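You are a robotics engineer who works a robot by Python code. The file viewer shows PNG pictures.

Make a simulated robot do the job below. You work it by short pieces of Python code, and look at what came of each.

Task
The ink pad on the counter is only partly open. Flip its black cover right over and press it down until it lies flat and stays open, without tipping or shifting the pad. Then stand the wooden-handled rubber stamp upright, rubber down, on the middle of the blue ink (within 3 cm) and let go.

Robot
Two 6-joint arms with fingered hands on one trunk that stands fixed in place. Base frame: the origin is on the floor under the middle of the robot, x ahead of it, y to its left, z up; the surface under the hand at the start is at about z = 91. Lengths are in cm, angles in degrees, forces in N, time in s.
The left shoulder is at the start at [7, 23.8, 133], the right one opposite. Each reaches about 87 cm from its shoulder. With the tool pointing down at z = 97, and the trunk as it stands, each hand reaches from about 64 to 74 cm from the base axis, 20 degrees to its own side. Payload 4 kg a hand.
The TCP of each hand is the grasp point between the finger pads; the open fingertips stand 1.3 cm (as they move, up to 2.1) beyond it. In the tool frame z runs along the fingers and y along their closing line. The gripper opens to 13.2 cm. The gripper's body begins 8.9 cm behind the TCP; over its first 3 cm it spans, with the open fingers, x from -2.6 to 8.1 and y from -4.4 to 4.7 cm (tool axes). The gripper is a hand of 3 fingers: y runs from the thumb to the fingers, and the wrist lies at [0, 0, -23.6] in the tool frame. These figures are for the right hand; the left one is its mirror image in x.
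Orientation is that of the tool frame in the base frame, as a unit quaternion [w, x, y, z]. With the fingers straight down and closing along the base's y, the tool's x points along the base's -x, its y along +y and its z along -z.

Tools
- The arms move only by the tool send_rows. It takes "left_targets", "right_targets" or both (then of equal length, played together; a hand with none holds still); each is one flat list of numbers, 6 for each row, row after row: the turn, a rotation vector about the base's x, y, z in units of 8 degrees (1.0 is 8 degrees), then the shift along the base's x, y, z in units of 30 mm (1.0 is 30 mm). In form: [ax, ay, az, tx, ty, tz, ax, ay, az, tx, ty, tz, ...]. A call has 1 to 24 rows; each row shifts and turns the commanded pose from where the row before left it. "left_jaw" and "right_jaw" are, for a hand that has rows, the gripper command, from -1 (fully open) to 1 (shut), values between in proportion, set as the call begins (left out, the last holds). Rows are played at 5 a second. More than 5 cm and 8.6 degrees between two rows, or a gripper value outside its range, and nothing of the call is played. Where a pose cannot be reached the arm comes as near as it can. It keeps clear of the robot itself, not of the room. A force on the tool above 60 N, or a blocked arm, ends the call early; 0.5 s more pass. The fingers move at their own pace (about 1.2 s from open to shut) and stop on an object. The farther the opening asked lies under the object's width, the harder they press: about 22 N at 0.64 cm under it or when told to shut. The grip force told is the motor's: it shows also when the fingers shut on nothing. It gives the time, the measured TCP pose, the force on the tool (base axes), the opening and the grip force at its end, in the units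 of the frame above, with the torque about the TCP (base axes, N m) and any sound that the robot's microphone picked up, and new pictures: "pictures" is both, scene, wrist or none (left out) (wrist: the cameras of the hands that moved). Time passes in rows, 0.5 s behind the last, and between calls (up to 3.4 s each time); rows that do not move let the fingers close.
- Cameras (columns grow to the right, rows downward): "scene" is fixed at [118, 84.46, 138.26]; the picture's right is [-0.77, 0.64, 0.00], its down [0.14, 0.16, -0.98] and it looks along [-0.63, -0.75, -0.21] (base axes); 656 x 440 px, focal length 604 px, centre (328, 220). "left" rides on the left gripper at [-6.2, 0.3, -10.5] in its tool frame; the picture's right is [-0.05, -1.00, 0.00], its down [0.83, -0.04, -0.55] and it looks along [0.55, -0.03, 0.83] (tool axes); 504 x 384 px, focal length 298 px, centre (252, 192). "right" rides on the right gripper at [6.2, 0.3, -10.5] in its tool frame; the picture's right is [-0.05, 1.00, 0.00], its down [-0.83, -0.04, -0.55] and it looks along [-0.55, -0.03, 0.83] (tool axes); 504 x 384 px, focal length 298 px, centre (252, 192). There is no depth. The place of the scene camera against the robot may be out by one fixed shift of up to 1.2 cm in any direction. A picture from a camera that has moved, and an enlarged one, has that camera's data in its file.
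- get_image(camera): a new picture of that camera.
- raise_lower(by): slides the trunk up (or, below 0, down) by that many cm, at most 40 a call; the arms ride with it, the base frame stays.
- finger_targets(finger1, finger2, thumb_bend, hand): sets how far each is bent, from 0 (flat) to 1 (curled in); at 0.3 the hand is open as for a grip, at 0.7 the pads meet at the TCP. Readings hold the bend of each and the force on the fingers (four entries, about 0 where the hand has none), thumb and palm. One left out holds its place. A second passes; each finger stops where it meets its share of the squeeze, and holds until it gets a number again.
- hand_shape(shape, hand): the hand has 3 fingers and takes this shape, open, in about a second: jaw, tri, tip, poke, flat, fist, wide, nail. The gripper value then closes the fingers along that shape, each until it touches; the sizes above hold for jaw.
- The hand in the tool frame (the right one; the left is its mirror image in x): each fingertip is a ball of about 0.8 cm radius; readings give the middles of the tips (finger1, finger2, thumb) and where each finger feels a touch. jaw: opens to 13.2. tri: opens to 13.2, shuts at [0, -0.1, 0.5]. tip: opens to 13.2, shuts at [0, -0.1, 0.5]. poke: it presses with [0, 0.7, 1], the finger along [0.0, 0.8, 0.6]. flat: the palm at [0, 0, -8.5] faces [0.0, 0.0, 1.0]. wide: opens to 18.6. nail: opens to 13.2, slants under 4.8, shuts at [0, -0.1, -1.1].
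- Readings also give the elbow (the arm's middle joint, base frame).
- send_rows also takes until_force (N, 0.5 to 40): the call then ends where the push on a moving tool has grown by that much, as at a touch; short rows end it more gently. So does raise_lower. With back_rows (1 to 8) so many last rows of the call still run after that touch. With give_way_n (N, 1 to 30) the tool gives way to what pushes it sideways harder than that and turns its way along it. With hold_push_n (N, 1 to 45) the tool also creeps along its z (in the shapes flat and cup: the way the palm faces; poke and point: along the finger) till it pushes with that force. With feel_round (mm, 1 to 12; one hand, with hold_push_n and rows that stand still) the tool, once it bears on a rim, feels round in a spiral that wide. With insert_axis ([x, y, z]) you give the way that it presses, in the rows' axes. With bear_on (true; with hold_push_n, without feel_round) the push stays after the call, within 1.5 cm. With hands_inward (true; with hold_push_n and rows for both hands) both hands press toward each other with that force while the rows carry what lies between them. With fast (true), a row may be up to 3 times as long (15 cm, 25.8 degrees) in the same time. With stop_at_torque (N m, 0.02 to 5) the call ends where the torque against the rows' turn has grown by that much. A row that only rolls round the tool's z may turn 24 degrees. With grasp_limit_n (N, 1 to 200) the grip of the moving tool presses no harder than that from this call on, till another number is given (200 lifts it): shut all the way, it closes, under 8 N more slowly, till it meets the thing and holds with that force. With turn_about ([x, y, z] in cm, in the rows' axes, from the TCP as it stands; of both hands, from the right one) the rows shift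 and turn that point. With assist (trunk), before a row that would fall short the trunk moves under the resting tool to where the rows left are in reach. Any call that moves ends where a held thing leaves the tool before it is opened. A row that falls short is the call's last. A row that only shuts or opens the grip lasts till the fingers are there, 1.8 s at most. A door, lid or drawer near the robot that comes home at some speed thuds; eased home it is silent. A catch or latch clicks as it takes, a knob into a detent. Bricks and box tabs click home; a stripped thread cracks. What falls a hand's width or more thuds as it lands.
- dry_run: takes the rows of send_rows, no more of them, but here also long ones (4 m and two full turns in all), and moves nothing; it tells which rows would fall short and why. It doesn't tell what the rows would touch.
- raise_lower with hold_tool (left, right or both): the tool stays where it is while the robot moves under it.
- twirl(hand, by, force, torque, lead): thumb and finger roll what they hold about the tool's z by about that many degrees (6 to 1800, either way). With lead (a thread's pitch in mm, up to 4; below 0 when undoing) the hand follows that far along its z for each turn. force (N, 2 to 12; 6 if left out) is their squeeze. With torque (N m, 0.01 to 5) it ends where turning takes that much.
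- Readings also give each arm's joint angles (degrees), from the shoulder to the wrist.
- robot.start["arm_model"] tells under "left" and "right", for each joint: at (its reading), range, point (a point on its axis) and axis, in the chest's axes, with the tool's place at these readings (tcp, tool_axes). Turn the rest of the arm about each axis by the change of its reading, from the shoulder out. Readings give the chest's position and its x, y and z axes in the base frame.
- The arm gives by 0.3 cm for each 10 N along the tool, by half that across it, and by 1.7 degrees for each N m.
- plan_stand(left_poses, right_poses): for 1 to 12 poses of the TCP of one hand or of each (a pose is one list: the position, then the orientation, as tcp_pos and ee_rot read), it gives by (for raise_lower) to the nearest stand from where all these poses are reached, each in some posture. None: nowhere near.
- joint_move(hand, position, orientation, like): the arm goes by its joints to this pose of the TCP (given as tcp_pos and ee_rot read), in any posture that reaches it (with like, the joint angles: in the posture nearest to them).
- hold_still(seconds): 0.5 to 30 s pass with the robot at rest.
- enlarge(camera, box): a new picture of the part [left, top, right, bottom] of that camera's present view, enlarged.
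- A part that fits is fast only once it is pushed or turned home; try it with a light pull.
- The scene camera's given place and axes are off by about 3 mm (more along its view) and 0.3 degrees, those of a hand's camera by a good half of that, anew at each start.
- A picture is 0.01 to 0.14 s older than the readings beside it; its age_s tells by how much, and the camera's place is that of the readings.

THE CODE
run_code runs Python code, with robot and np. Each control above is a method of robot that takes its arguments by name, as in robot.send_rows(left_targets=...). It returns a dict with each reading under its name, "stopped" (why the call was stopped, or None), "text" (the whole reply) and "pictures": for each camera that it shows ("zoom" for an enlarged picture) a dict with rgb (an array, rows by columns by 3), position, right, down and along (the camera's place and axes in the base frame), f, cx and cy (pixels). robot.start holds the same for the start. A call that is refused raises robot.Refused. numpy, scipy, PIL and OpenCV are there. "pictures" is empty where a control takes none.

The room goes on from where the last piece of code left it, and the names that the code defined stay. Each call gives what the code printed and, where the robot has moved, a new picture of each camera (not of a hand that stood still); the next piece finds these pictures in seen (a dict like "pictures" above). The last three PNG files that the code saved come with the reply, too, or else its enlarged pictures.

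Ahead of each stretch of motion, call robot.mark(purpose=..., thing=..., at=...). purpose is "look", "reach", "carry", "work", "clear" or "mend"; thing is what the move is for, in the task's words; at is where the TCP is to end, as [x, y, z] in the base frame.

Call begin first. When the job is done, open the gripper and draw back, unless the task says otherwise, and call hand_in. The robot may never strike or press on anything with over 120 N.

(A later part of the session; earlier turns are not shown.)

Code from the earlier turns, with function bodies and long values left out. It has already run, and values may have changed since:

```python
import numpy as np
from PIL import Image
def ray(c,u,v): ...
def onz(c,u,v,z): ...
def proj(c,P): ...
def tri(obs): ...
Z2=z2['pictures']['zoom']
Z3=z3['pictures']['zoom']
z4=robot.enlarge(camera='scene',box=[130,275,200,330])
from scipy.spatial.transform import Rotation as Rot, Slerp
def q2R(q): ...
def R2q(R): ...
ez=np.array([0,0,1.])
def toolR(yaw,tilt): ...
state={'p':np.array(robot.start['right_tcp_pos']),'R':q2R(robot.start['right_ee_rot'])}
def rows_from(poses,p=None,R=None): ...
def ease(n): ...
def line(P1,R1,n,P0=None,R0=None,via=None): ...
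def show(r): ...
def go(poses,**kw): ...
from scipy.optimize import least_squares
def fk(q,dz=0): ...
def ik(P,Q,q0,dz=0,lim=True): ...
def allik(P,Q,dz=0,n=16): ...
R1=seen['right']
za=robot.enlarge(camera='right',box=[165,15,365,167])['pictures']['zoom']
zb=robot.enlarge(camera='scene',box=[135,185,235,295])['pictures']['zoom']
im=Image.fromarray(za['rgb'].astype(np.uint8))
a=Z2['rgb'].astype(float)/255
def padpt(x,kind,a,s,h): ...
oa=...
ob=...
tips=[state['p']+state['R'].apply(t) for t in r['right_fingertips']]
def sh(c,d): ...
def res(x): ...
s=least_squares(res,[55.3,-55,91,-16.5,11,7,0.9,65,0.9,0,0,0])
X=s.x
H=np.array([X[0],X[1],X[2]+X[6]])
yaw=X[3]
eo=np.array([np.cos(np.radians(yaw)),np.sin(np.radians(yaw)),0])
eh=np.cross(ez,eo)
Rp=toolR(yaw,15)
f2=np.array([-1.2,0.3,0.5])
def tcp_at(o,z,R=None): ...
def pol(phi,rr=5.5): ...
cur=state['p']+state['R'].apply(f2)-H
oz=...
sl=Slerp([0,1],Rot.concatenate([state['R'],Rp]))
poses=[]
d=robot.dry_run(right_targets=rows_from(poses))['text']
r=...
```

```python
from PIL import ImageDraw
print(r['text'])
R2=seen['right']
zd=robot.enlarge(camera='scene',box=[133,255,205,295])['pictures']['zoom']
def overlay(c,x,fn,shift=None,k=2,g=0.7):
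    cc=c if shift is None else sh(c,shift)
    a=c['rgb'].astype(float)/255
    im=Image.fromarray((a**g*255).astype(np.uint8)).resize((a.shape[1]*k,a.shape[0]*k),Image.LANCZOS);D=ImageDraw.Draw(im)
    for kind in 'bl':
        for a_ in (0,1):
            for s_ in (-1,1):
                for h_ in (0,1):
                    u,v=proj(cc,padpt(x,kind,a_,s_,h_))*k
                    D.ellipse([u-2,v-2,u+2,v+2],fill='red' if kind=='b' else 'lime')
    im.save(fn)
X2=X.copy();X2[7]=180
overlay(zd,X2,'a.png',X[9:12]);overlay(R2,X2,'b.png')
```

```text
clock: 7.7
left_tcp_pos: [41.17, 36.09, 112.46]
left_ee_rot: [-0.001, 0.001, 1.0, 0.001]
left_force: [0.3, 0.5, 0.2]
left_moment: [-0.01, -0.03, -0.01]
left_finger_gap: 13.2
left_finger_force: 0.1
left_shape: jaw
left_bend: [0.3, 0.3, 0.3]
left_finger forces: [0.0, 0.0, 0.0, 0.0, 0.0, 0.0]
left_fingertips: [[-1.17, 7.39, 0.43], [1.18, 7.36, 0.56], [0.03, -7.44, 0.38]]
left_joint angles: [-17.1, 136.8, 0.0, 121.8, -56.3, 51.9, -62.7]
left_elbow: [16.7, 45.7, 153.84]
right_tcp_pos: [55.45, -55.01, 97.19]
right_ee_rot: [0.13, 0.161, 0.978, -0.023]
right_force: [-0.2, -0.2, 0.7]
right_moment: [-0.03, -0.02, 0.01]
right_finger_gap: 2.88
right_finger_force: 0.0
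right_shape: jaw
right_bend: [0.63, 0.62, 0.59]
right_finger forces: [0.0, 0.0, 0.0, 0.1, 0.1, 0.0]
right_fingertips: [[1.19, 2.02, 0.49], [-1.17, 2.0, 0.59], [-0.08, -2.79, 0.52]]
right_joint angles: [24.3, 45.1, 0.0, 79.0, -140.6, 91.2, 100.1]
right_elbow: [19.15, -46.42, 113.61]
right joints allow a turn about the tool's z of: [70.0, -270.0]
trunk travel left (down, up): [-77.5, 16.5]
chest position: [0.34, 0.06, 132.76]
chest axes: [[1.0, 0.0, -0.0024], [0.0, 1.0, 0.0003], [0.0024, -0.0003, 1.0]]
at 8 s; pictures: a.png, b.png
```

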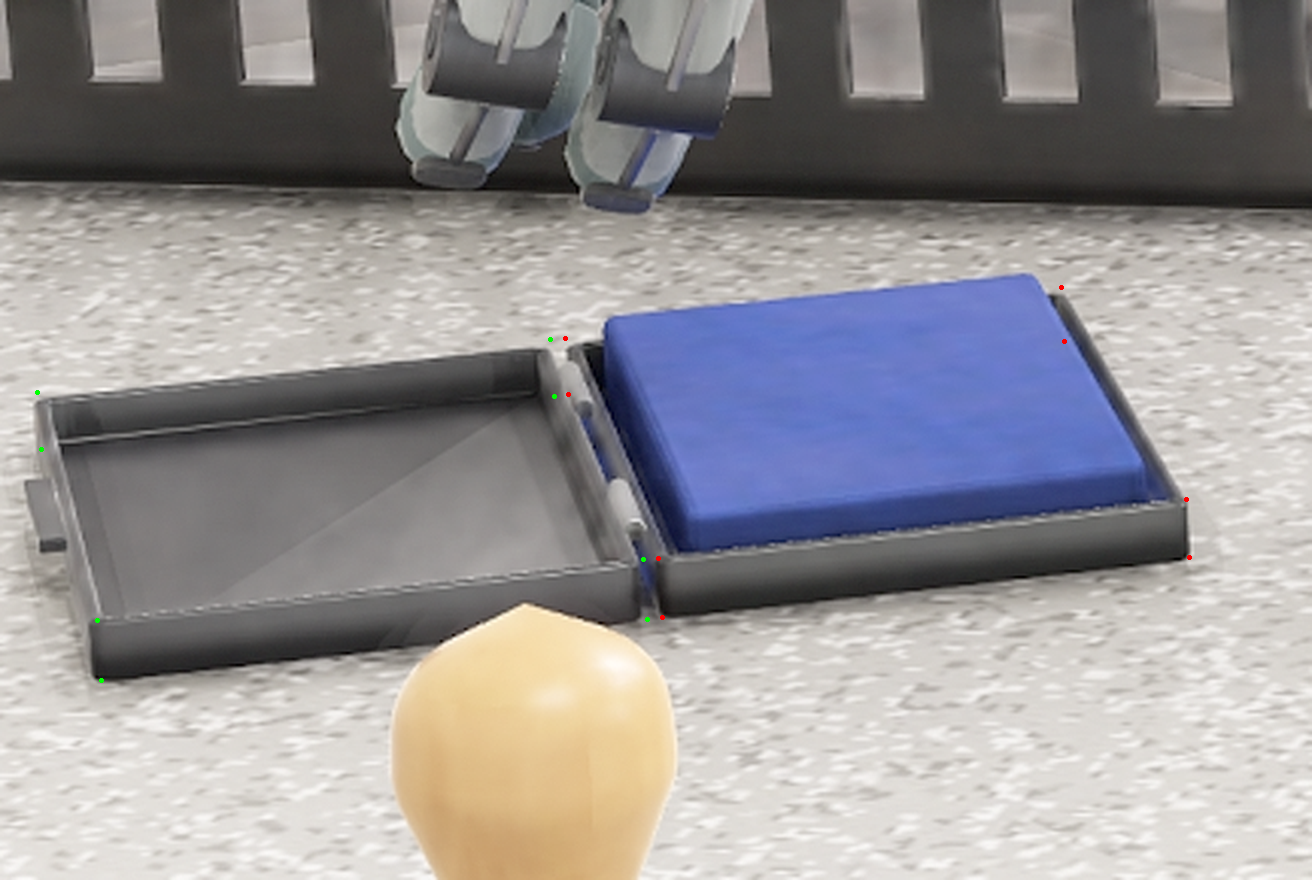

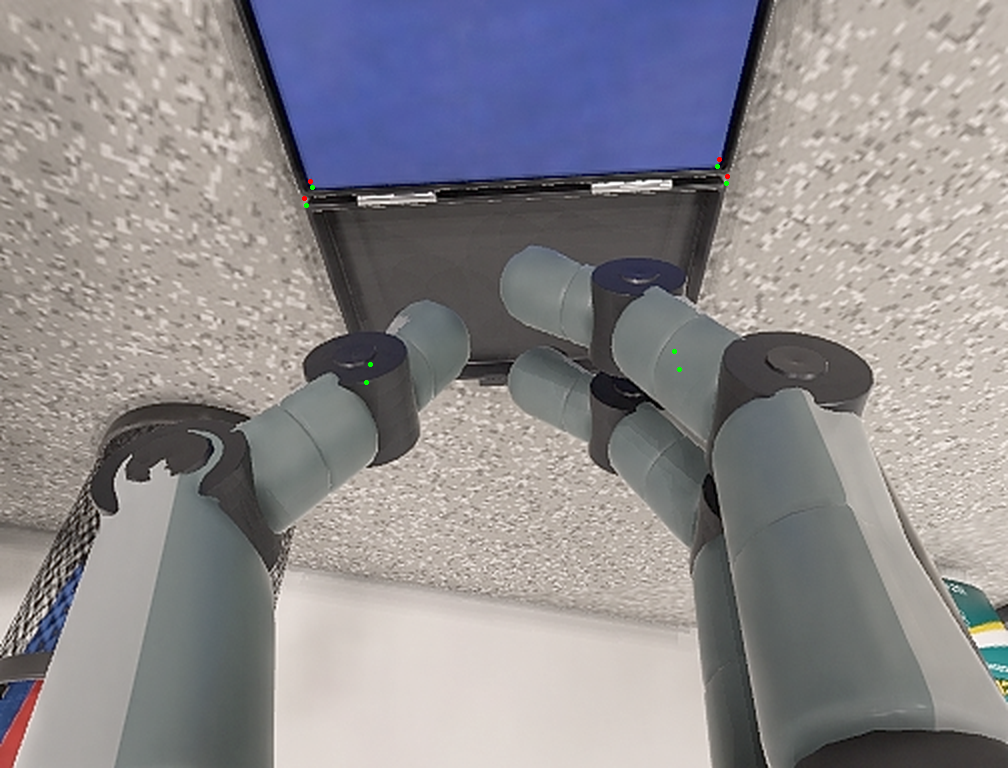

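```python
oz=[pol(p) for p in (116,124,132,140,148,156,163)]+[(5.35,1.25),(5.4,1.0),(5.4,0.8),(5.4,0.65),(5.4,0.5),(5.4,0.35),(5.4,0.2),(5.4,0.05)]
poses=[(tcp_at(o,z),Rp) for o,z in oz]
d=robot.dry_run(right_targets=rows_from(poses))['text'];print(d)
if 'every row is in reach' in d:
    robot.mark(purpose='work',thing="ink pad's black cover",at=[float(a) for a in tcp_at(5.4,0.6)])
    r=go(poses,until_force=3.0)
    print([state['p']+state['R'].apply(t) for t in r['right_fingertips']])
    ze=robot.enlarge(camera='scene',box=[133,255,205,295])['pictures']['zoom']
    overlay(ze,X2,'a.png',X[9:12])
```

```text
every row is in reach
right fingertips at the last pose, as now bent (base frame): [[58.1, -54.9, 91.2], [60.3, -55.7, 91.9], [58.5, -57.5, 91.6]]
stopped stopped in row 12 (right hand): the force on the tool changed by as much as was asked; the commanded pose now lies on the row's line, as far along as the tool got
clock 12.0
right_tcp_pos [58.87, -56.06, 93.01]
right_ee_rot [0.13, 0.161, 0.978, -0.023]
right_force [-0.5, -0.3, 1.3]
right_moment [-0.02, 0.02, 0.02]
right_finger_gap 0.01
right_finger_force 22.0
right_finger forces [0.0, 0.0, 0.0, 0.1, 0.0, 0.0]
right_fingertips [[1.22, 0.03, 0.24], [-1.17, 0.06, 0.33], [-0.04, -0.26, 0.17]]
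right_joint angles [32.0, 38.1, 0.0, 63.3, -148.7, 84.6, 92.2]
chest position [0.34, 0.07, 132.76]
>> right joints allow a turn about the tool's z of: [80.0, -260.0]
>> stopped in row 12 (right hand): the force on the tool changed by as much as was asked; the commanded pose now lies on the row's line, as far along as the tool got
[array([ 57.82, -55.68,  92.46]), array([ 60.04, -56.39,  93.  ]), array([ 58.87, -56.33,  92.86])]
at 12 s; pictures: scene, right, a.png
```

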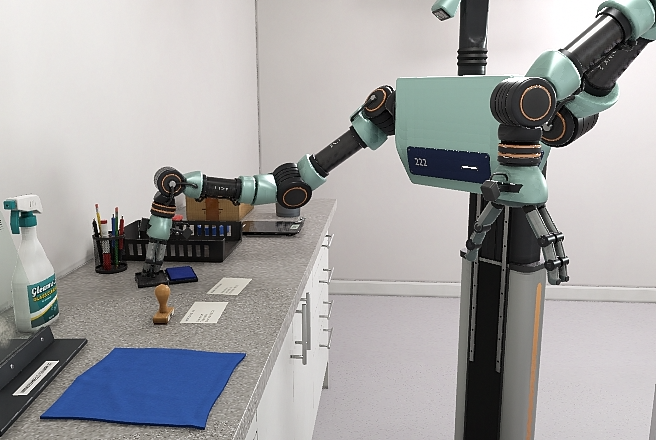

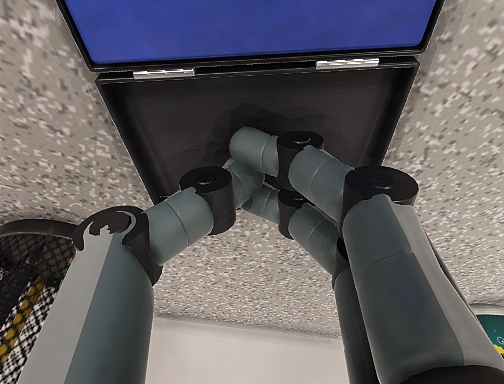

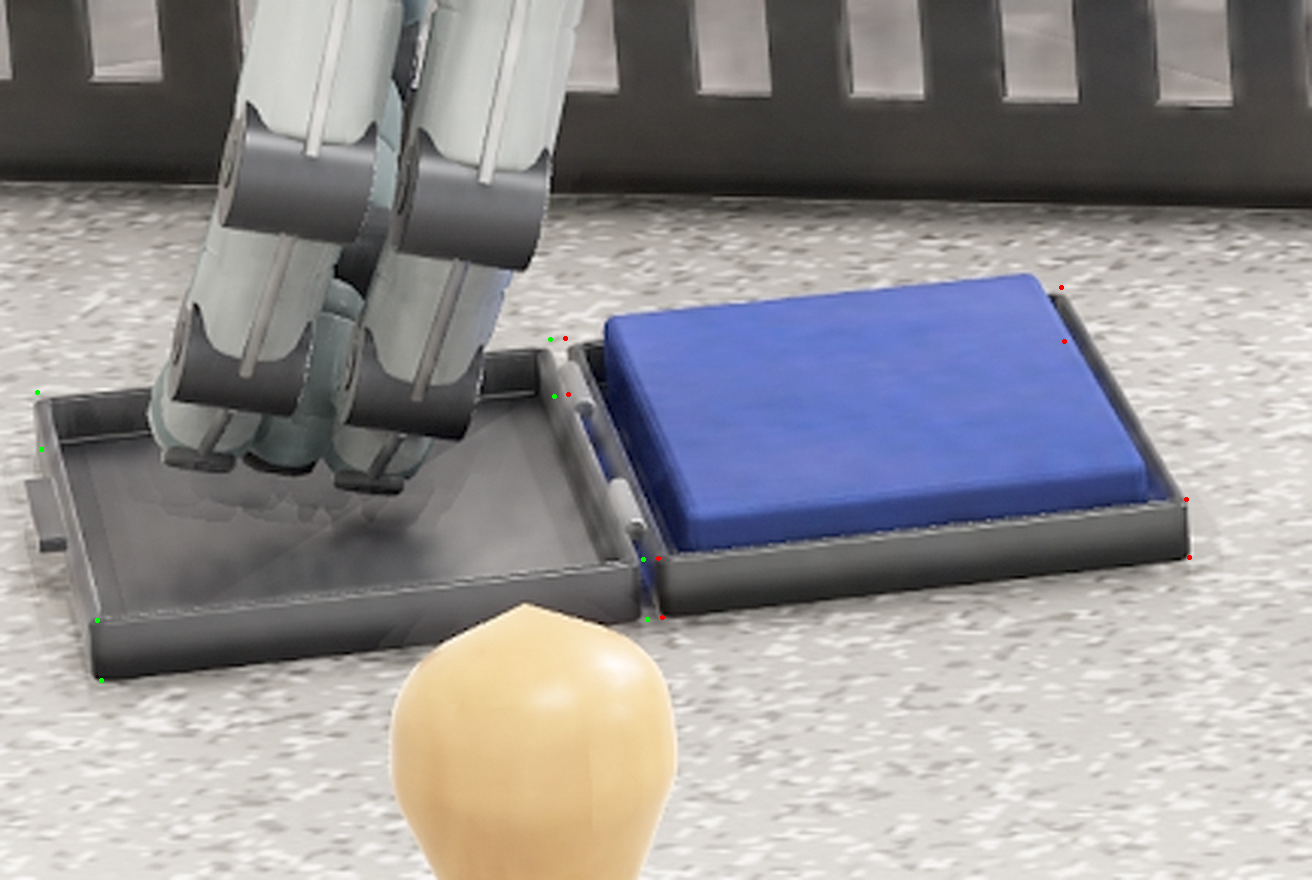

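```python
h=robot.hold_still(seconds=0.5);show(h)
Z4=sh(z4['pictures']['zoom'],X[9:12])
a=Z4['rgb'].astype(np.uint8);Image.fromarray(a).resize((a.shape[1]*2,a.shape[0]*2),Image.LANCZOS).save('a.png')
A=onz(Z4,240,397,X[2]);B=onz(Z4,339,398,X[2]);C=onz(Z4,396,318,X[2]);print(A,B,C,(A+C)/2,np.linalg.norm(A-B),np.linalg.norm(C-B),np.degrees(np.arctan2(*(B-C)[[1,0]])))
```

```text
stopped None
clock 12.5
right_tcp_pos [58.87, -56.06, 93.01]
right_ee_rot [0.13, 0.161, 0.978, -0.023]
right_force [0.9, 0.7, 1.4]
right_moment [-0.03, 0.04, 0.0]
right_finger_gap 0.01
right_finger_force 22.1
right_finger forces [0.0, 0.0, 0.0, 0.0, 0.0, 0.0]
right_fingertips [[1.22, 0.03, 0.24], [-1.17, 0.06, 0.33], [-0.04, -0.26, 0.17]]
right_joint angles [32.0, 38.1, 0.0, 63.3, -148.6, 84.6, 92.2]
chest position [0.34, 0.08, 132.76]
[ 70.64 -27.15  91.02] [ 68.72 -25.46  91.02] [ 65.07 -29.73  91.02] [ 67.86 -28.44  91.02] 2.5591442179566832 5.610650716726323 49.49288149131243
at 12 s; pictures: scene, a.png
```

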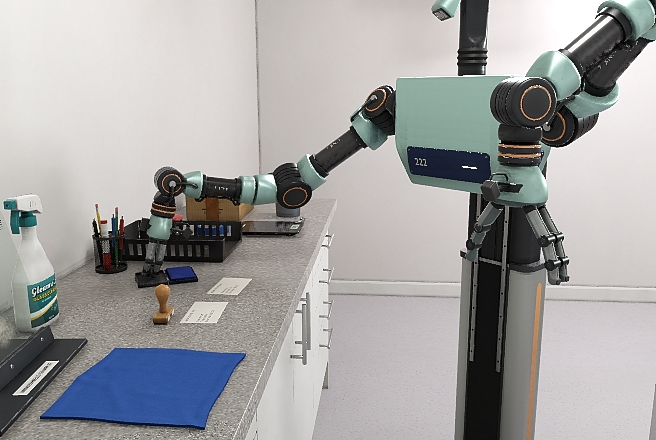

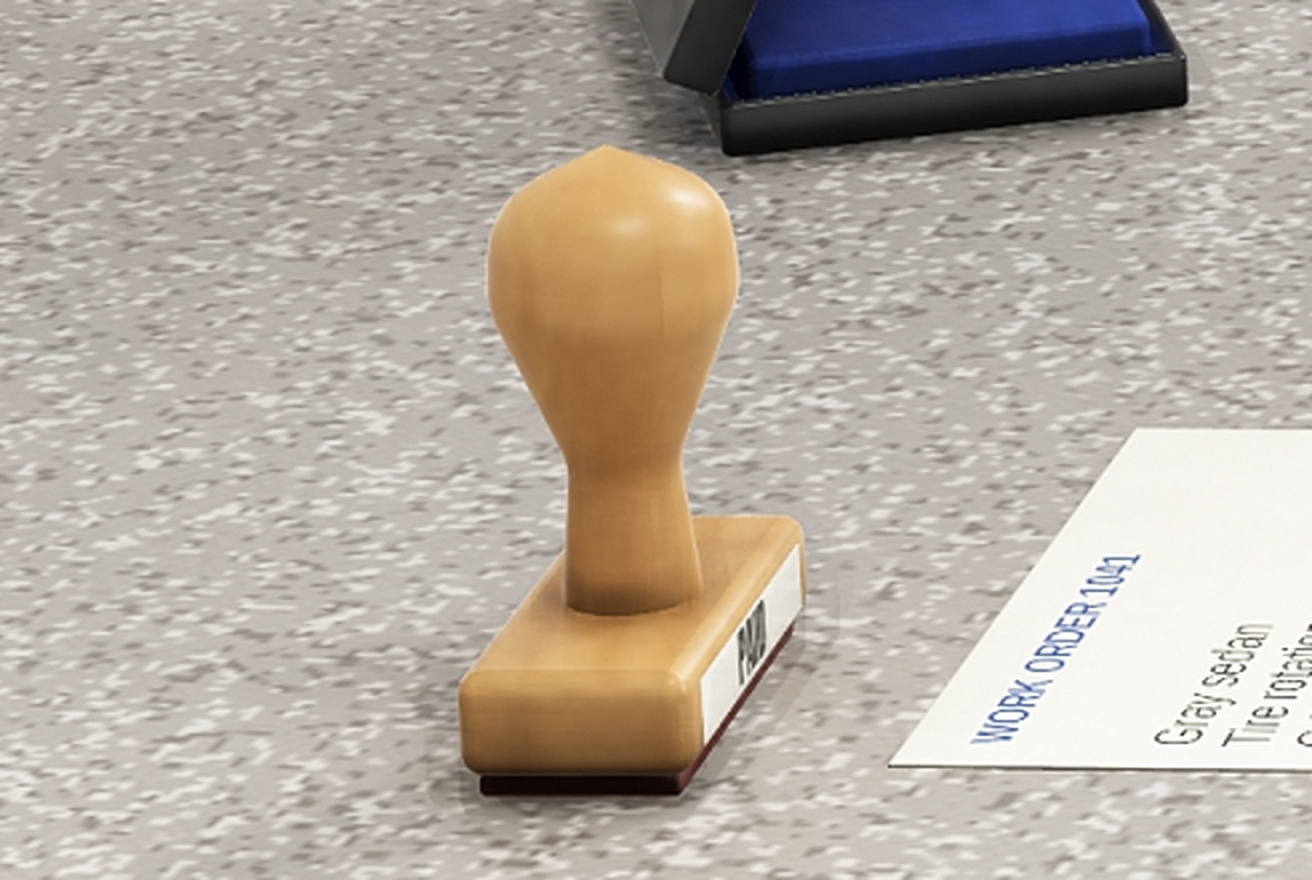

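```python
SC=(A+C)/2
def onaxis(c,u,v,xy):
    p,d=ray(c,u,v);t=((np.array(xy[:2])-p[:2])@d[:2])/(d[:2]@d[:2]);return p+t*d
top=onaxis(Z4,302.5,73,SC);kl=onaxis(Z4,243.5,133,SC);kr=onaxis(Z4,370,133,SC)
print('top',top,'knob',(kl+kr)/2,np.linalg.norm(kl-kr),'neck',onaxis(Z4,312,230,SC))
K=(kl+kr)/2
Rs=toolR(49.5,16)
G=K+[0,0,-0.15]-Rs.apply([0,0,0.6])
Pg=G-Rs.apply([0,0,6.0])
P1=state['p']+np.array([-0.3,0.6,4.5]);R1_=toolR(yaw+4,15)
a1=line(P1,R1_,4)
a2=line(Pg,Rs,14,P0=P1,R0=R1_,via=[P1+[0,2,6],Pg+[-3,-8,1.5]])
d=robot.dry_run(right_targets=rows_from(a1+a2+[(G,Rs)]))['text'];print(G,Pg,d)
if 'every row is in reach' in d:
    robot.mark(purpose='clear',thing="ink pad's black cover",at=[float(a) for a in P1])
    r=go(a1)
    robot.mark(purpose='reach',thing='wooden-handled rubber stamp',at=[float(a) for a in G])
    r=go(a2,right_jaw=-0.25)
```

```text
top [ 67.85 -28.44  98.82] knob [ 67.84 -28.41  97.19] 3.168915849249016 neck [ 67.86 -28.44  94.53]
[ 67.73 -28.54  97.62] [ 66.66 -29.8  103.38] every row is in reach
right fingertips at the last pose, as now bent (base frame): [[67.0, -29.3, 96.9], [68.4, -27.5, 97.6], [68.0, -28.6, 97.4]]
stopped None
clock 13.7
right_tcp_pos [58.54, -55.37, 97.47]
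right_ee_rot [0.13, 0.125, 0.983, -0.017]
right_force [0.7, 0.0, 0.0]
right_moment [0.01, 0.0, 0.06]
right_finger_gap 0.01
right_finger_force 22.2
right_finger forces [0.0, 0.1, 0.0, 0.0, 0.0, 0.0]
right_fingertips [[1.22, 0.03, 0.24], [-1.17, 0.06, 0.33], [-0.04, -0.26, 0.17]]
right_joint angles [32.6, 40.7, 0.0, 69.5, -145.4, 90.9, 90.7]
chest position [0.35, 0.07, 132.76]
>> right joints allow a turn about the tool's z of: [80.0, -260.0]
stopped None
clock 17.1
right_tcp_pos [66.57, -29.77, 103.33]
right_ee_rot [0.128, -0.415, 0.899, 0.059]
right_force [0.1, 0.2, -0.7]
right_moment [-0.01, -0.02, 0.04]
right_finger_gap 8.13
right_finger_force 0.1
right_finger forces [0.0, 0.1, 0.1, 0.1, 0.0, 0.1]
right_fingertips [[1.19, 4.79, 0.64], [-1.2, 4.96, 0.62], [-0.03, -5.05, 0.37]]
right_joint angles [49.5, 13.4, 0.0, 66.7, -156.3, 106.6, 39.8]
chest position [0.32, 0.13, 132.68]
>> right joints allow a turn about the tool's z of: [130.0, -210.0]
at 17 s; pictures: scene, right
```

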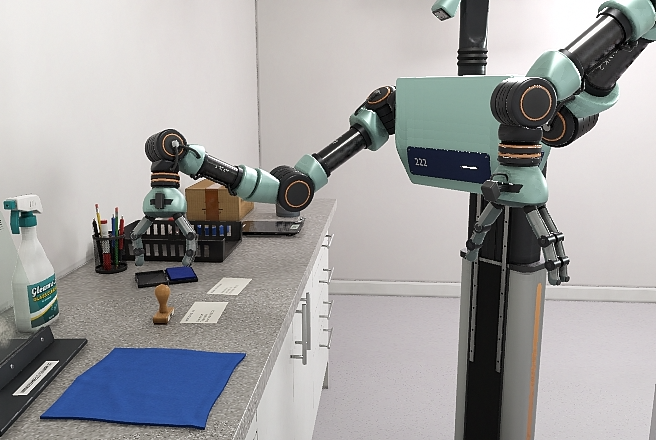

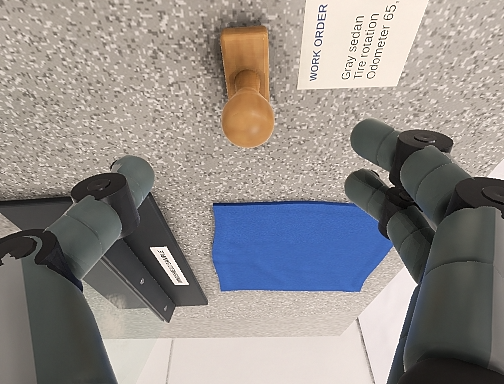

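```python
R3=seen['right']
zf=robot.enlarge(camera='right',box=[155,15,339,155])['pictures']['zoom']
print(proj(R3,K),proj(zf,K))
print(tri([(R3,247.5,119.5),(Z4,306.7,135)]))
for uv in [(221,28),(268,26),(224,97),(270,95)]: print(onz(R3,*uv,91.5),onz(R3,*uv,92.5))
im=Image.fromarray(zf['rgb'].astype(np.uint8)).resize((1008,768),Image.LANCZOS);D=ImageDraw.Draw(im)
for P in (K,top,A,B,C,A+C-B):
    u,v=proj(zf,P)*2;D.ellipse([u-3,v-3,u+3,v+3],fill='red')
im.save('a.png')
```

```text
[247.04 118.77] [252.11 284.49]
(array([ 67.88, -28.34,  97.16]), [array([-0.1,  0. ]), array([0.2, 0. ])])
[ 67.06 -31.56  91.5 ] [ 66.74 -31.78  92.5 ]
[ 64.82 -29.58  91.5 ] [ 64.6 -29.9  92.5]
[ 70.58 -28.07  91.5 ] [ 70.08 -28.47  92.5 ]
[ 67.93 -25.76  91.5 ] [ 67.56 -26.27  92.5 ]
at 17 s; pictures: a.png
```

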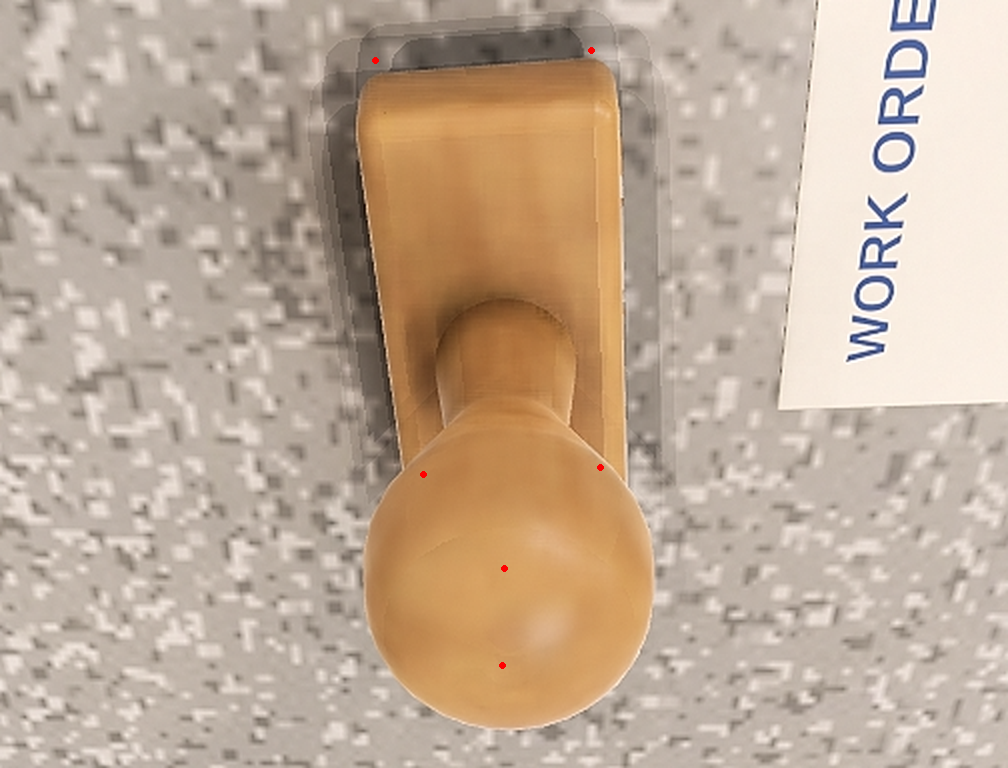

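```python
K=np.array([67.9,-28.33,97.17])
G=K+[0,0,-0.1]-Rs.apply([0,-0.15,0.55])
robot.mark(purpose='reach',thing='wooden-handled rubber stamp',at=[float(a) for a in G])
r=go(line(G,Rs,7),right_jaw=0.0)
if r['stopped'] is None:
    r=go([(G,Rs)]*3,right_jaw=1.0,grasp_limit_n=12)
    print(r['right_bend'])
    zg=robot.enlarge(camera='scene',box=[115,255,215,335])['pictures']['zoom']
```

```text
stopped None
clock 18.9
right_tcp_pos [67.65, -28.19, 97.51]
right_ee_rot [0.127, -0.415, 0.899, 0.058]
right_force [0.3, -0.4, 0.5]
right_moment [0.02, 0.04, 0.05]
right_finger_gap 6.59
right_finger_force 0.1
right_finger forces [0.0, 0.1, 0.1, 0.0, 0.0, 0.0]
right_fingertips [[1.15, 4.1, 0.62], [-1.27, 4.07, 0.46], [0.02, -4.22, 0.42]]
right_joint angles [47.4, 10.9, 0.0, 59.9, -158.8, 98.0, 37.8]
chest position [0.34, 0.15, 132.68]
>> right joints allow a turn about the tool's z of: [130.0, -210.0]
stopped None
clock 21.2
right_tcp_pos [67.67, -28.19, 97.53]
right_ee_rot [0.127, -0.415, 0.899, 0.058]
right_force [0.3, 0.4, -0.5]
right_moment [-0.02, 0.0, -0.03]
right_finger_gap 2.25
right_finger_force 12.0
right_finger forces [5.0, 5.2, 0.0, 0.0, 10.1, 0.1]
right_fingertips [[1.19, 2.04, 0.52], [-1.17, 2.0, 0.43], [0.02, -1.92, 0.4]]
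right_joint angles [47.4, 10.9, 0.0, 60.0, -158.8, 98.0, 37.8]
chest position [0.35, 0.15, 132.68]
>> right joints allow a turn about the tool's z of: [130.0, -210.0]
[0.63, 0.63, 0.63]
at 21 s; pictures: scene, right, 033_zoom.png
```

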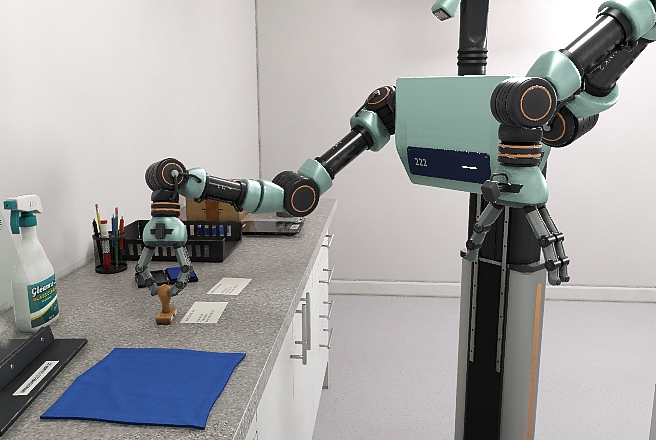

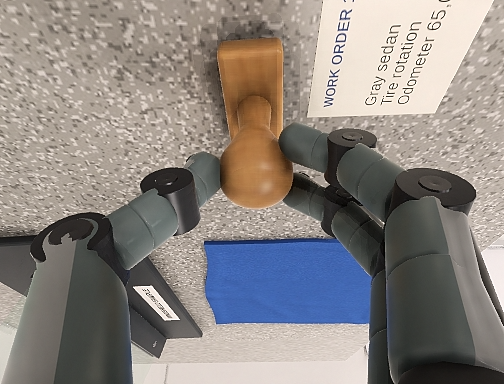

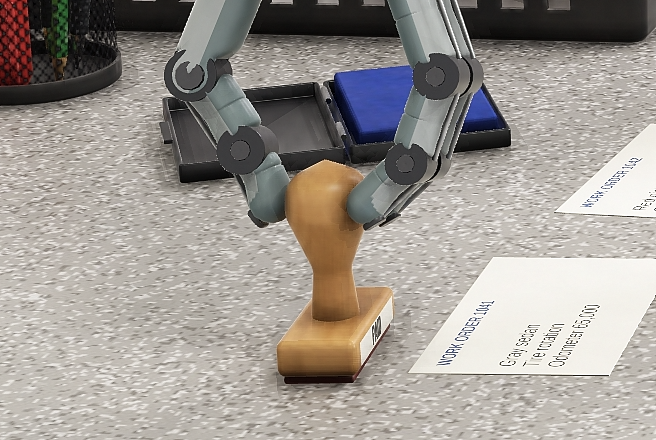

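```python
R4=seen['right']
zh=sh(robot.enlarge(camera='scene',box=[130,275,200,330])['pictures']['zoom'],X[9:12])
im=Image.fromarray(zh['rgb'].astype(np.uint8)).resize((1312,880),Image.LANCZOS);D=ImageDraw.Draw(im)
for P in (K,top,A,B,C):
    u,v=proj(zh,P)*2;D.ellipse([u-3,v-3,u+3,v+3],fill='red')
im.save('a.png')
# ink top from scene + hand camera
Zd=sh(zd,X[9:12])
c1=tri([(Zd,1030/2,273/2),(za,122/2,150/2)]);c2=tri([(Zd,1143/2,460/2),(za,834/2,135/2)]);c3=tri([(Zd,606/2,318/2),(za,180/2,513/2)]);c4=tri([(Zd,688/2,515/2),(za,772/2,502/2)])
for c in (c1,c2,c3,c4):print(c)
INK=np.mean([c[0] for c in (c1,c2,c3,c4)],0);print(INK,H-3.65*eo)
```

```text
(array([ 47.25, -56.99,  92.3 ]), [array([-1.9, -0.7]), array([ 0.3, -2.3])])
(array([ 50.37, -47.59,  92.36]), [array([-1.8, -0.5]), array([ 0.6, -2. ])])
(array([ 52.92, -58.95,  92.26]), [array([-0.9, -0.5]), array([ 0.2, -0.9])])
(array([ 56.15, -49.47,  92.28]), [array([0.5, 0.2]), array([-0.1,  0.4])])
[ 51.67 -53.25  92.3 ] [ 51.64 -53.24  91.86]
at 21 s; pictures: a.png
```

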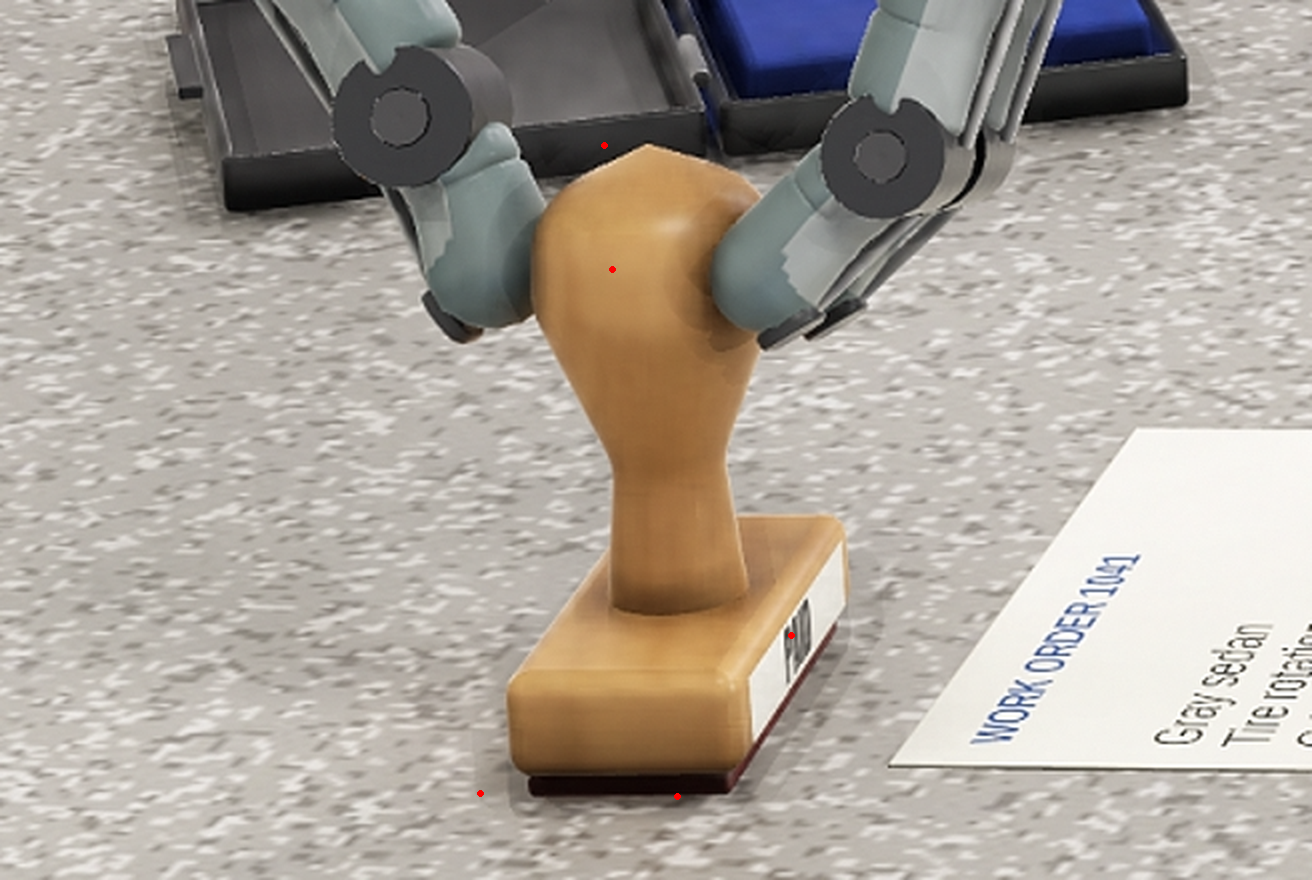

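```python
A2=onz(zh,528/2,794/2,X[2]);B2=onz(zh,728/2,795/2,X[2]);C2=onz(zh,836/2,634/2,X[2]);SB=(A2+C2)/2
sy=np.degrees(np.arctan2(*(B2-C2)[[1,0]]));print(SB,sy)
off=state['R'].inv().apply(SB-state['p']);print(off)
Rd=toolR(49.5+(yaw+90-sy),16)
PL=INK-Rd.apply(off);Ph=PL+[0,0,1.3]
p0=state['p']
c=line(Ph,Rd,20,via=[p0+[0,0,5],p0+[0,0,5.5],PL+[0,0,4.5],PL+[0,0,4.5]])
for P,Q in c: print(P+Q.apply(off),end=' ')
d=robot.dry_run(right_targets=rows_from(c+[(PL,Rd)]))['text'];print(PL,d)
if 'every row is in reach' in d:
    robot.mark(purpose='carry',thing='wooden-handled rubber stamp',at=[float(a) for a in PL])
    r=go(c)
    zi=sh(robot.enlarge(camera='scene',box=[135,230,225,292])['pictures']['zoom'],X[9:12])
    im=Image.fromarray(zi['rgb'].astype(np.uint8)).resize((1312,880),Image.LANCZOS);D=ImageDraw.Draw(im)
    T=lambda P: state['p']+state['R'].apply(Rs.inv().apply(P-p0))
    for P in (T(A2),T(B2),T(C2),T(SB+[0,0,7.8]),INK):
        u,v=proj(zi,P)*2;D.ellipse([u-3,v-3,u+3,v+3],fill='red')
    im.save('a.png')
```

```text
[ 67.38 -28.09  91.02] 50.119647176520765
[1.82 0.4  6.32]
[ 67.38 -28.09  91.44] [ 67.36 -28.11  92.03] [ 67.3  -28.2   92.73] [ 67.13 -28.48  93.47] [ 66.75 -29.08  94.19] [ 66.06 -30.2   94.85] [ 64.96 -31.95  95.4 ] [ 63.45 -34.38  95.83] [ 61.58 -37.36  96.13] [ 59.52 -40.67  96.31] [ 57.46 -43.97  96.37] [ 55.59 -46.95  96.32] [ 54.08 -49.38  96.16] [ 52.99 -51.14  95.9 ] [ 52.29 -52.25  95.54] [ 51.91 -52.86  95.12] [ 51.74 -53.13  94.67] [ 51.69 -53.22  94.23] [ 51.67 -53.24  93.86] [ 51.67 -53.25  93.6 ] [ 52.06 -53.38  98.87] every row is in reach
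right fingertips at the last pose, as now bent (base frame): [[49.8, -53.7, 98.0], [50.5, -51.5, 98.6], [53.8, -53.9, 98.4]]
stopped None
clock 25.5
right_tcp_pos [52.13, -53.35, 100.17]
right_ee_rot [0.114, -0.573, 0.807, 0.083]
right_force [0.3, 0.2, 0.1]
right_moment [0.01, -0.02, -0.02]
right_finger_gap 2.21
right_finger_force 12.1
right_finger forces [5.6, 5.6, 0.0, 0.0, 10.5, 0.0]
right_fingertips [[1.24, 1.91, 0.47], [-1.17, 2.0, 0.43], [-0.04, -2.06, 0.4]]
right_joint angles [32.5, 48.9, 0.0, 66.3, -121.9, 104.6, 5.4]
chest position [0.27, -0.13, 132.81]
>> right joints allow a turn about the tool's z of: [160.0, -170.0]
at 26 s; pictures: scene, right, a.png
```

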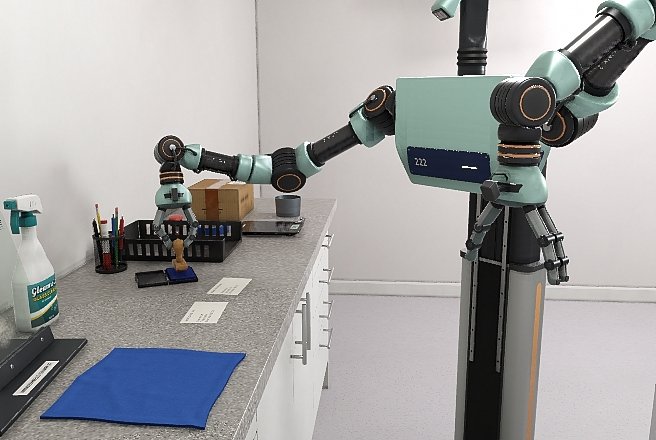

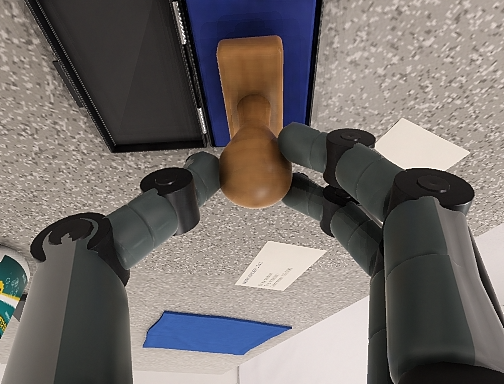

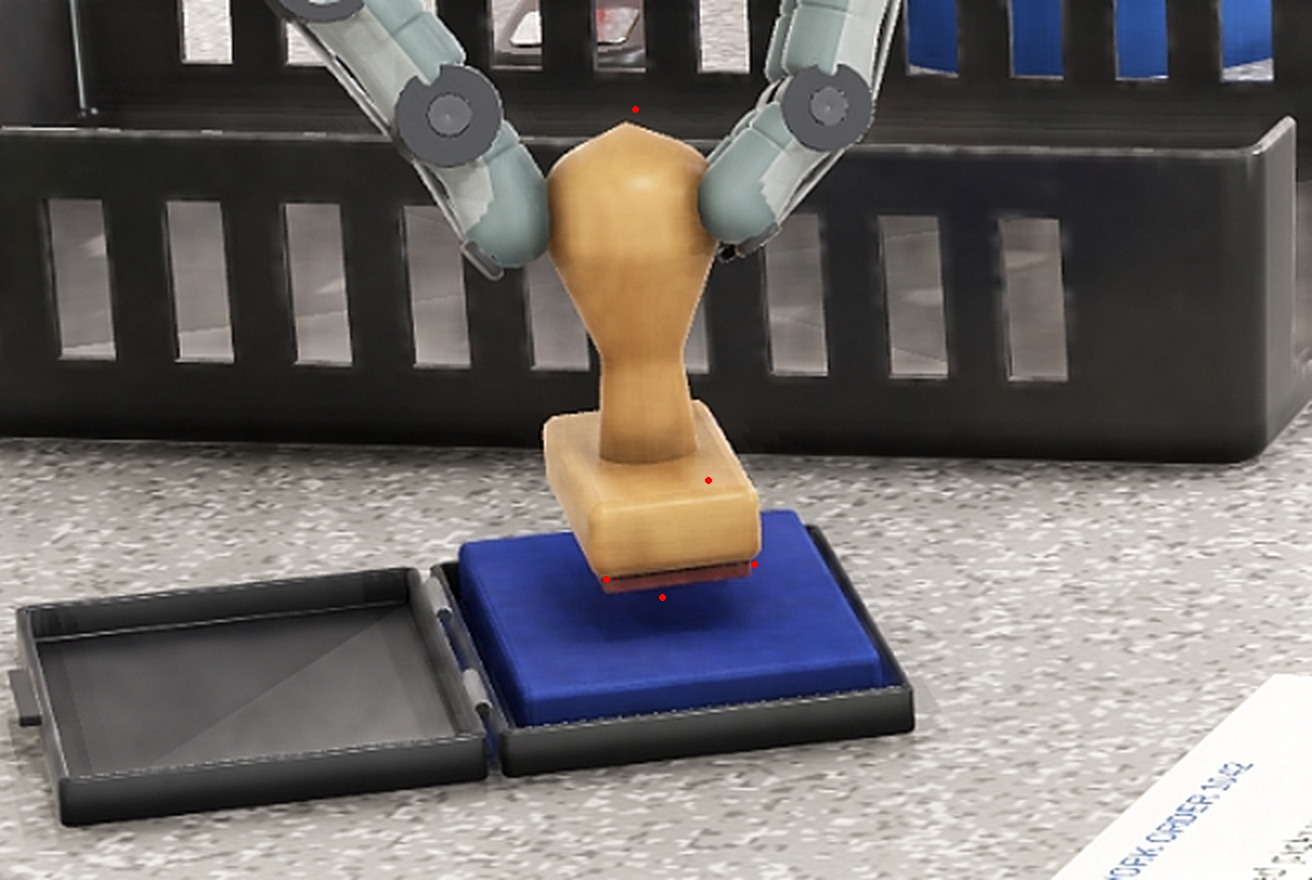

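```python
p=state['p'].copy()
poses=[(p-[0,0,dz],Rd) for dz in (0.3,0.6,0.8,0.95,1.1,1.22,1.34,1.46,1.58,1.7)]
r=go(poses,until_force=2.5)
zj=sh(robot.enlarge(camera='scene',box=[135,230,225,292])['pictures']['zoom'],X[9:12])
```

```text
stopped stopped in row 7 (right hand): the force on the tool changed by as much as was asked; the commanded pose now lies on the row's line, as far along as the tool got
clock 27.4
right_tcp_pos [51.9, -53.45, 98.82]
right_ee_rot [0.114, -0.573, 0.807, 0.083]
right_force [-1.0, -1.1, 1.7]
right_moment [0.05, -0.02, 0.0]
right_finger_gap 2.21
right_finger_force 12.3
right_finger forces [5.7, 6.1, 0.0, 0.0, 10.8, 0.0]
right_fingertips [[1.24, 1.91, 0.47], [-1.17, 2.0, 0.43], [-0.04, -2.06, 0.4]]
right_joint angles [31.8, 48.4, 0.0, 65.4, -122.3, 103.4, 4.6]
chest position [0.24, -0.13, 132.81]
>> right joints allow a turn about the tool's z of: [160.0, -170.0]
>> stopped in row 7 (right hand): the force on the tool changed by as much as was asked; the commanded pose now lies on the row's line, as far along as the tool got
at 27 s; pictures: scene, right, 041_zoom.png
```

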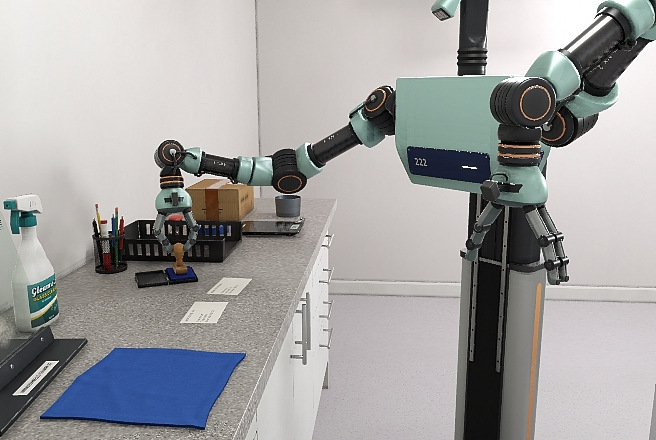

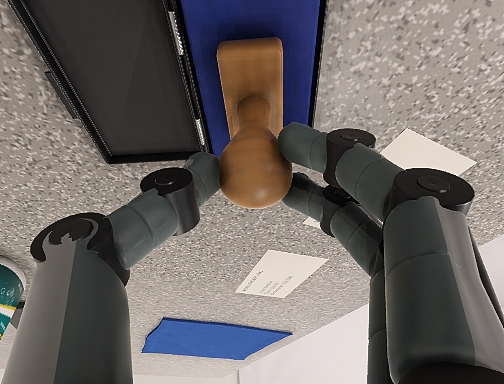

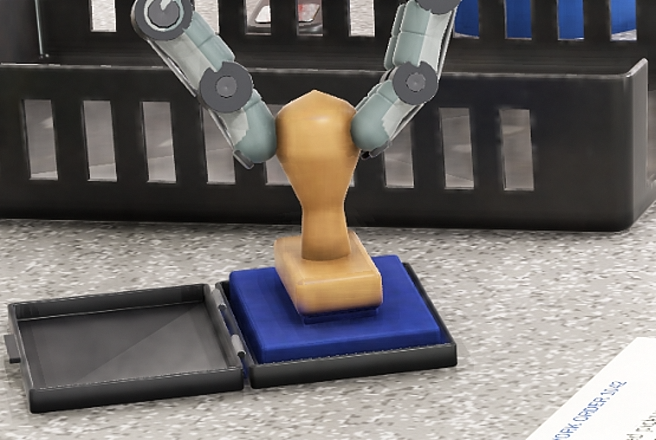

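```python
p=state['p'].copy();Rn=state['R']
Pe=p+np.array([-3.0,-1.0,11.0]);Re=toolR(66,20)
back=line(Pe,Re,9,via=[p-Rn.apply([0,0,7])])
d=robot.dry_run(right_targets=rows_from(back))['text'];print(d)
if 'every row is in reach' in d:
    robot.mark(purpose='clear',thing='wooden-handled rubber stamp',at=[float(a) for a in Pe])
    r=go([(p,Rn)]*3,right_jaw=-0.2)
    if r['right_finger_gap']>6:
        r=go(back,right_jaw=-1.0)
    zk=sh(robot.enlarge(camera='scene',box=[133,235,215,290])['pictures']['zoom'],X[9:12])
    overlay(zk,X2,'a.png')
```

```text
every row is in reach
right fingertips at the last pose, as now bent (base frame): [[46.9, -54.5, 109.2], [47.7, -52.4, 110.0], [50.9, -55.1, 109.7]]
stopped None
clock 29.2
right_tcp_pos [51.89, -53.43, 98.79]
right_ee_rot [0.114, -0.573, 0.807, 0.083]
right_force [-1.5, 0.0, -0.2]
right_moment [-0.01, 0.02, 0.0]
right_finger_gap 7.78
right_finger_force 0.0
right_finger forces [0.0, 0.1, 0.0, 0.0, 0.0, 0.1]
right_fingertips [[1.21, 4.78, 0.46], [-1.17, 4.71, 0.44], [0.06, -4.9, 0.51]]
right_joint angles [31.8, 48.4, 0.0, 65.4, -122.3, 103.4, 4.6]
chest position [0.25, -0.12, 132.81]
>> right joints allow a turn about the tool's z of: [160.0, -170.0]
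stopped None
clock 31.4
right_tcp_pos [49.06, -54.4, 110.05]
right_ee_rot [0.145, -0.539, 0.825, 0.09]
right_force [-0.8, -0.2, 0.2]
right_moment [-0.01, 0.01, 0.03]
right_finger_gap 13.13
right_finger_force 0.0
right_finger forces [0.0, 0.0, 0.1, 0.0, 0.0, 0.0]
right_fingertips [[1.21, 7.37, 0.48], [-1.22, 7.35, 0.46], [0.06, -7.49, 0.36]]
right_joint angles [30.6, 62.3, 0.0, 75.8, -103.5, 108.1, 17.3]
chest position [0.21, -0.02, 132.83]
>> right joints allow a turn about the tool's z of: [150.0, -190.0]
at 31 s; pictures: scene, right, a.png
```

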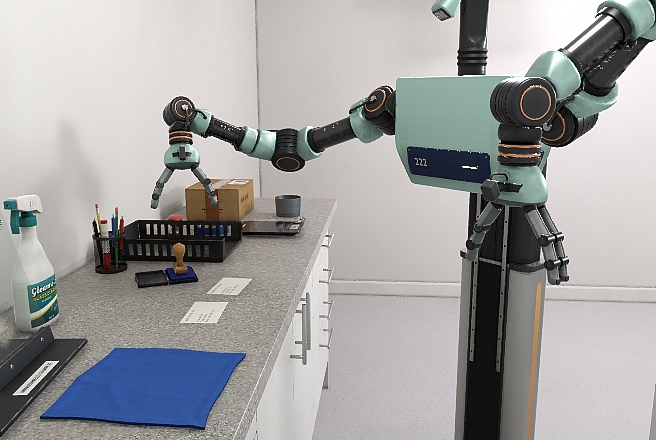

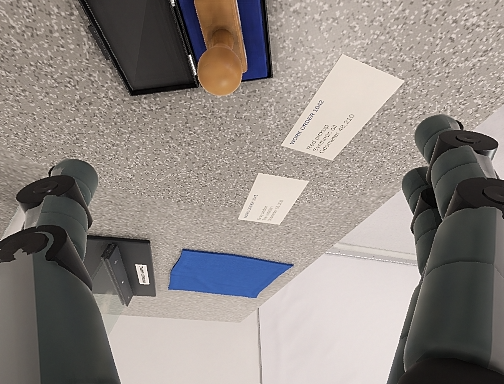

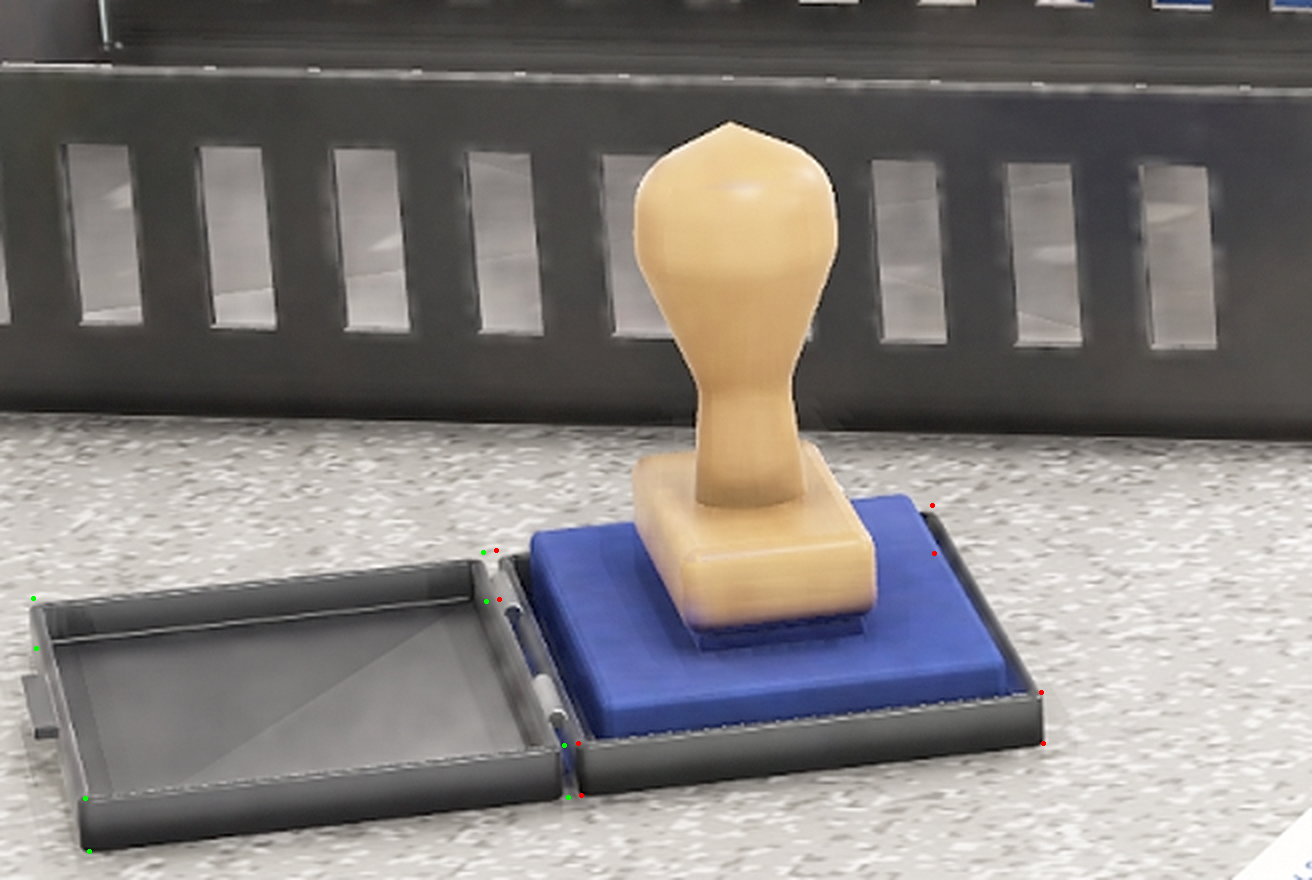

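```python
k,e=tri([(zk,736/2,228/2),(seen['right'],220,71)]);print(k,e,'offset',np.linalg.norm((k-INK)[:2]),'knob above ink',k[2]-INK[2])
```

```text
[ 51.89 -53.21  98.43] [array([-4.2, -0.2]), array([ 1.8, -0.1])] offset 0.22202761771311622 knob above ink 6.130254518799248
at 31 s; pictures: none, as the robot has not moved
```

Request:
hand_in()

```text
Handed in.
```

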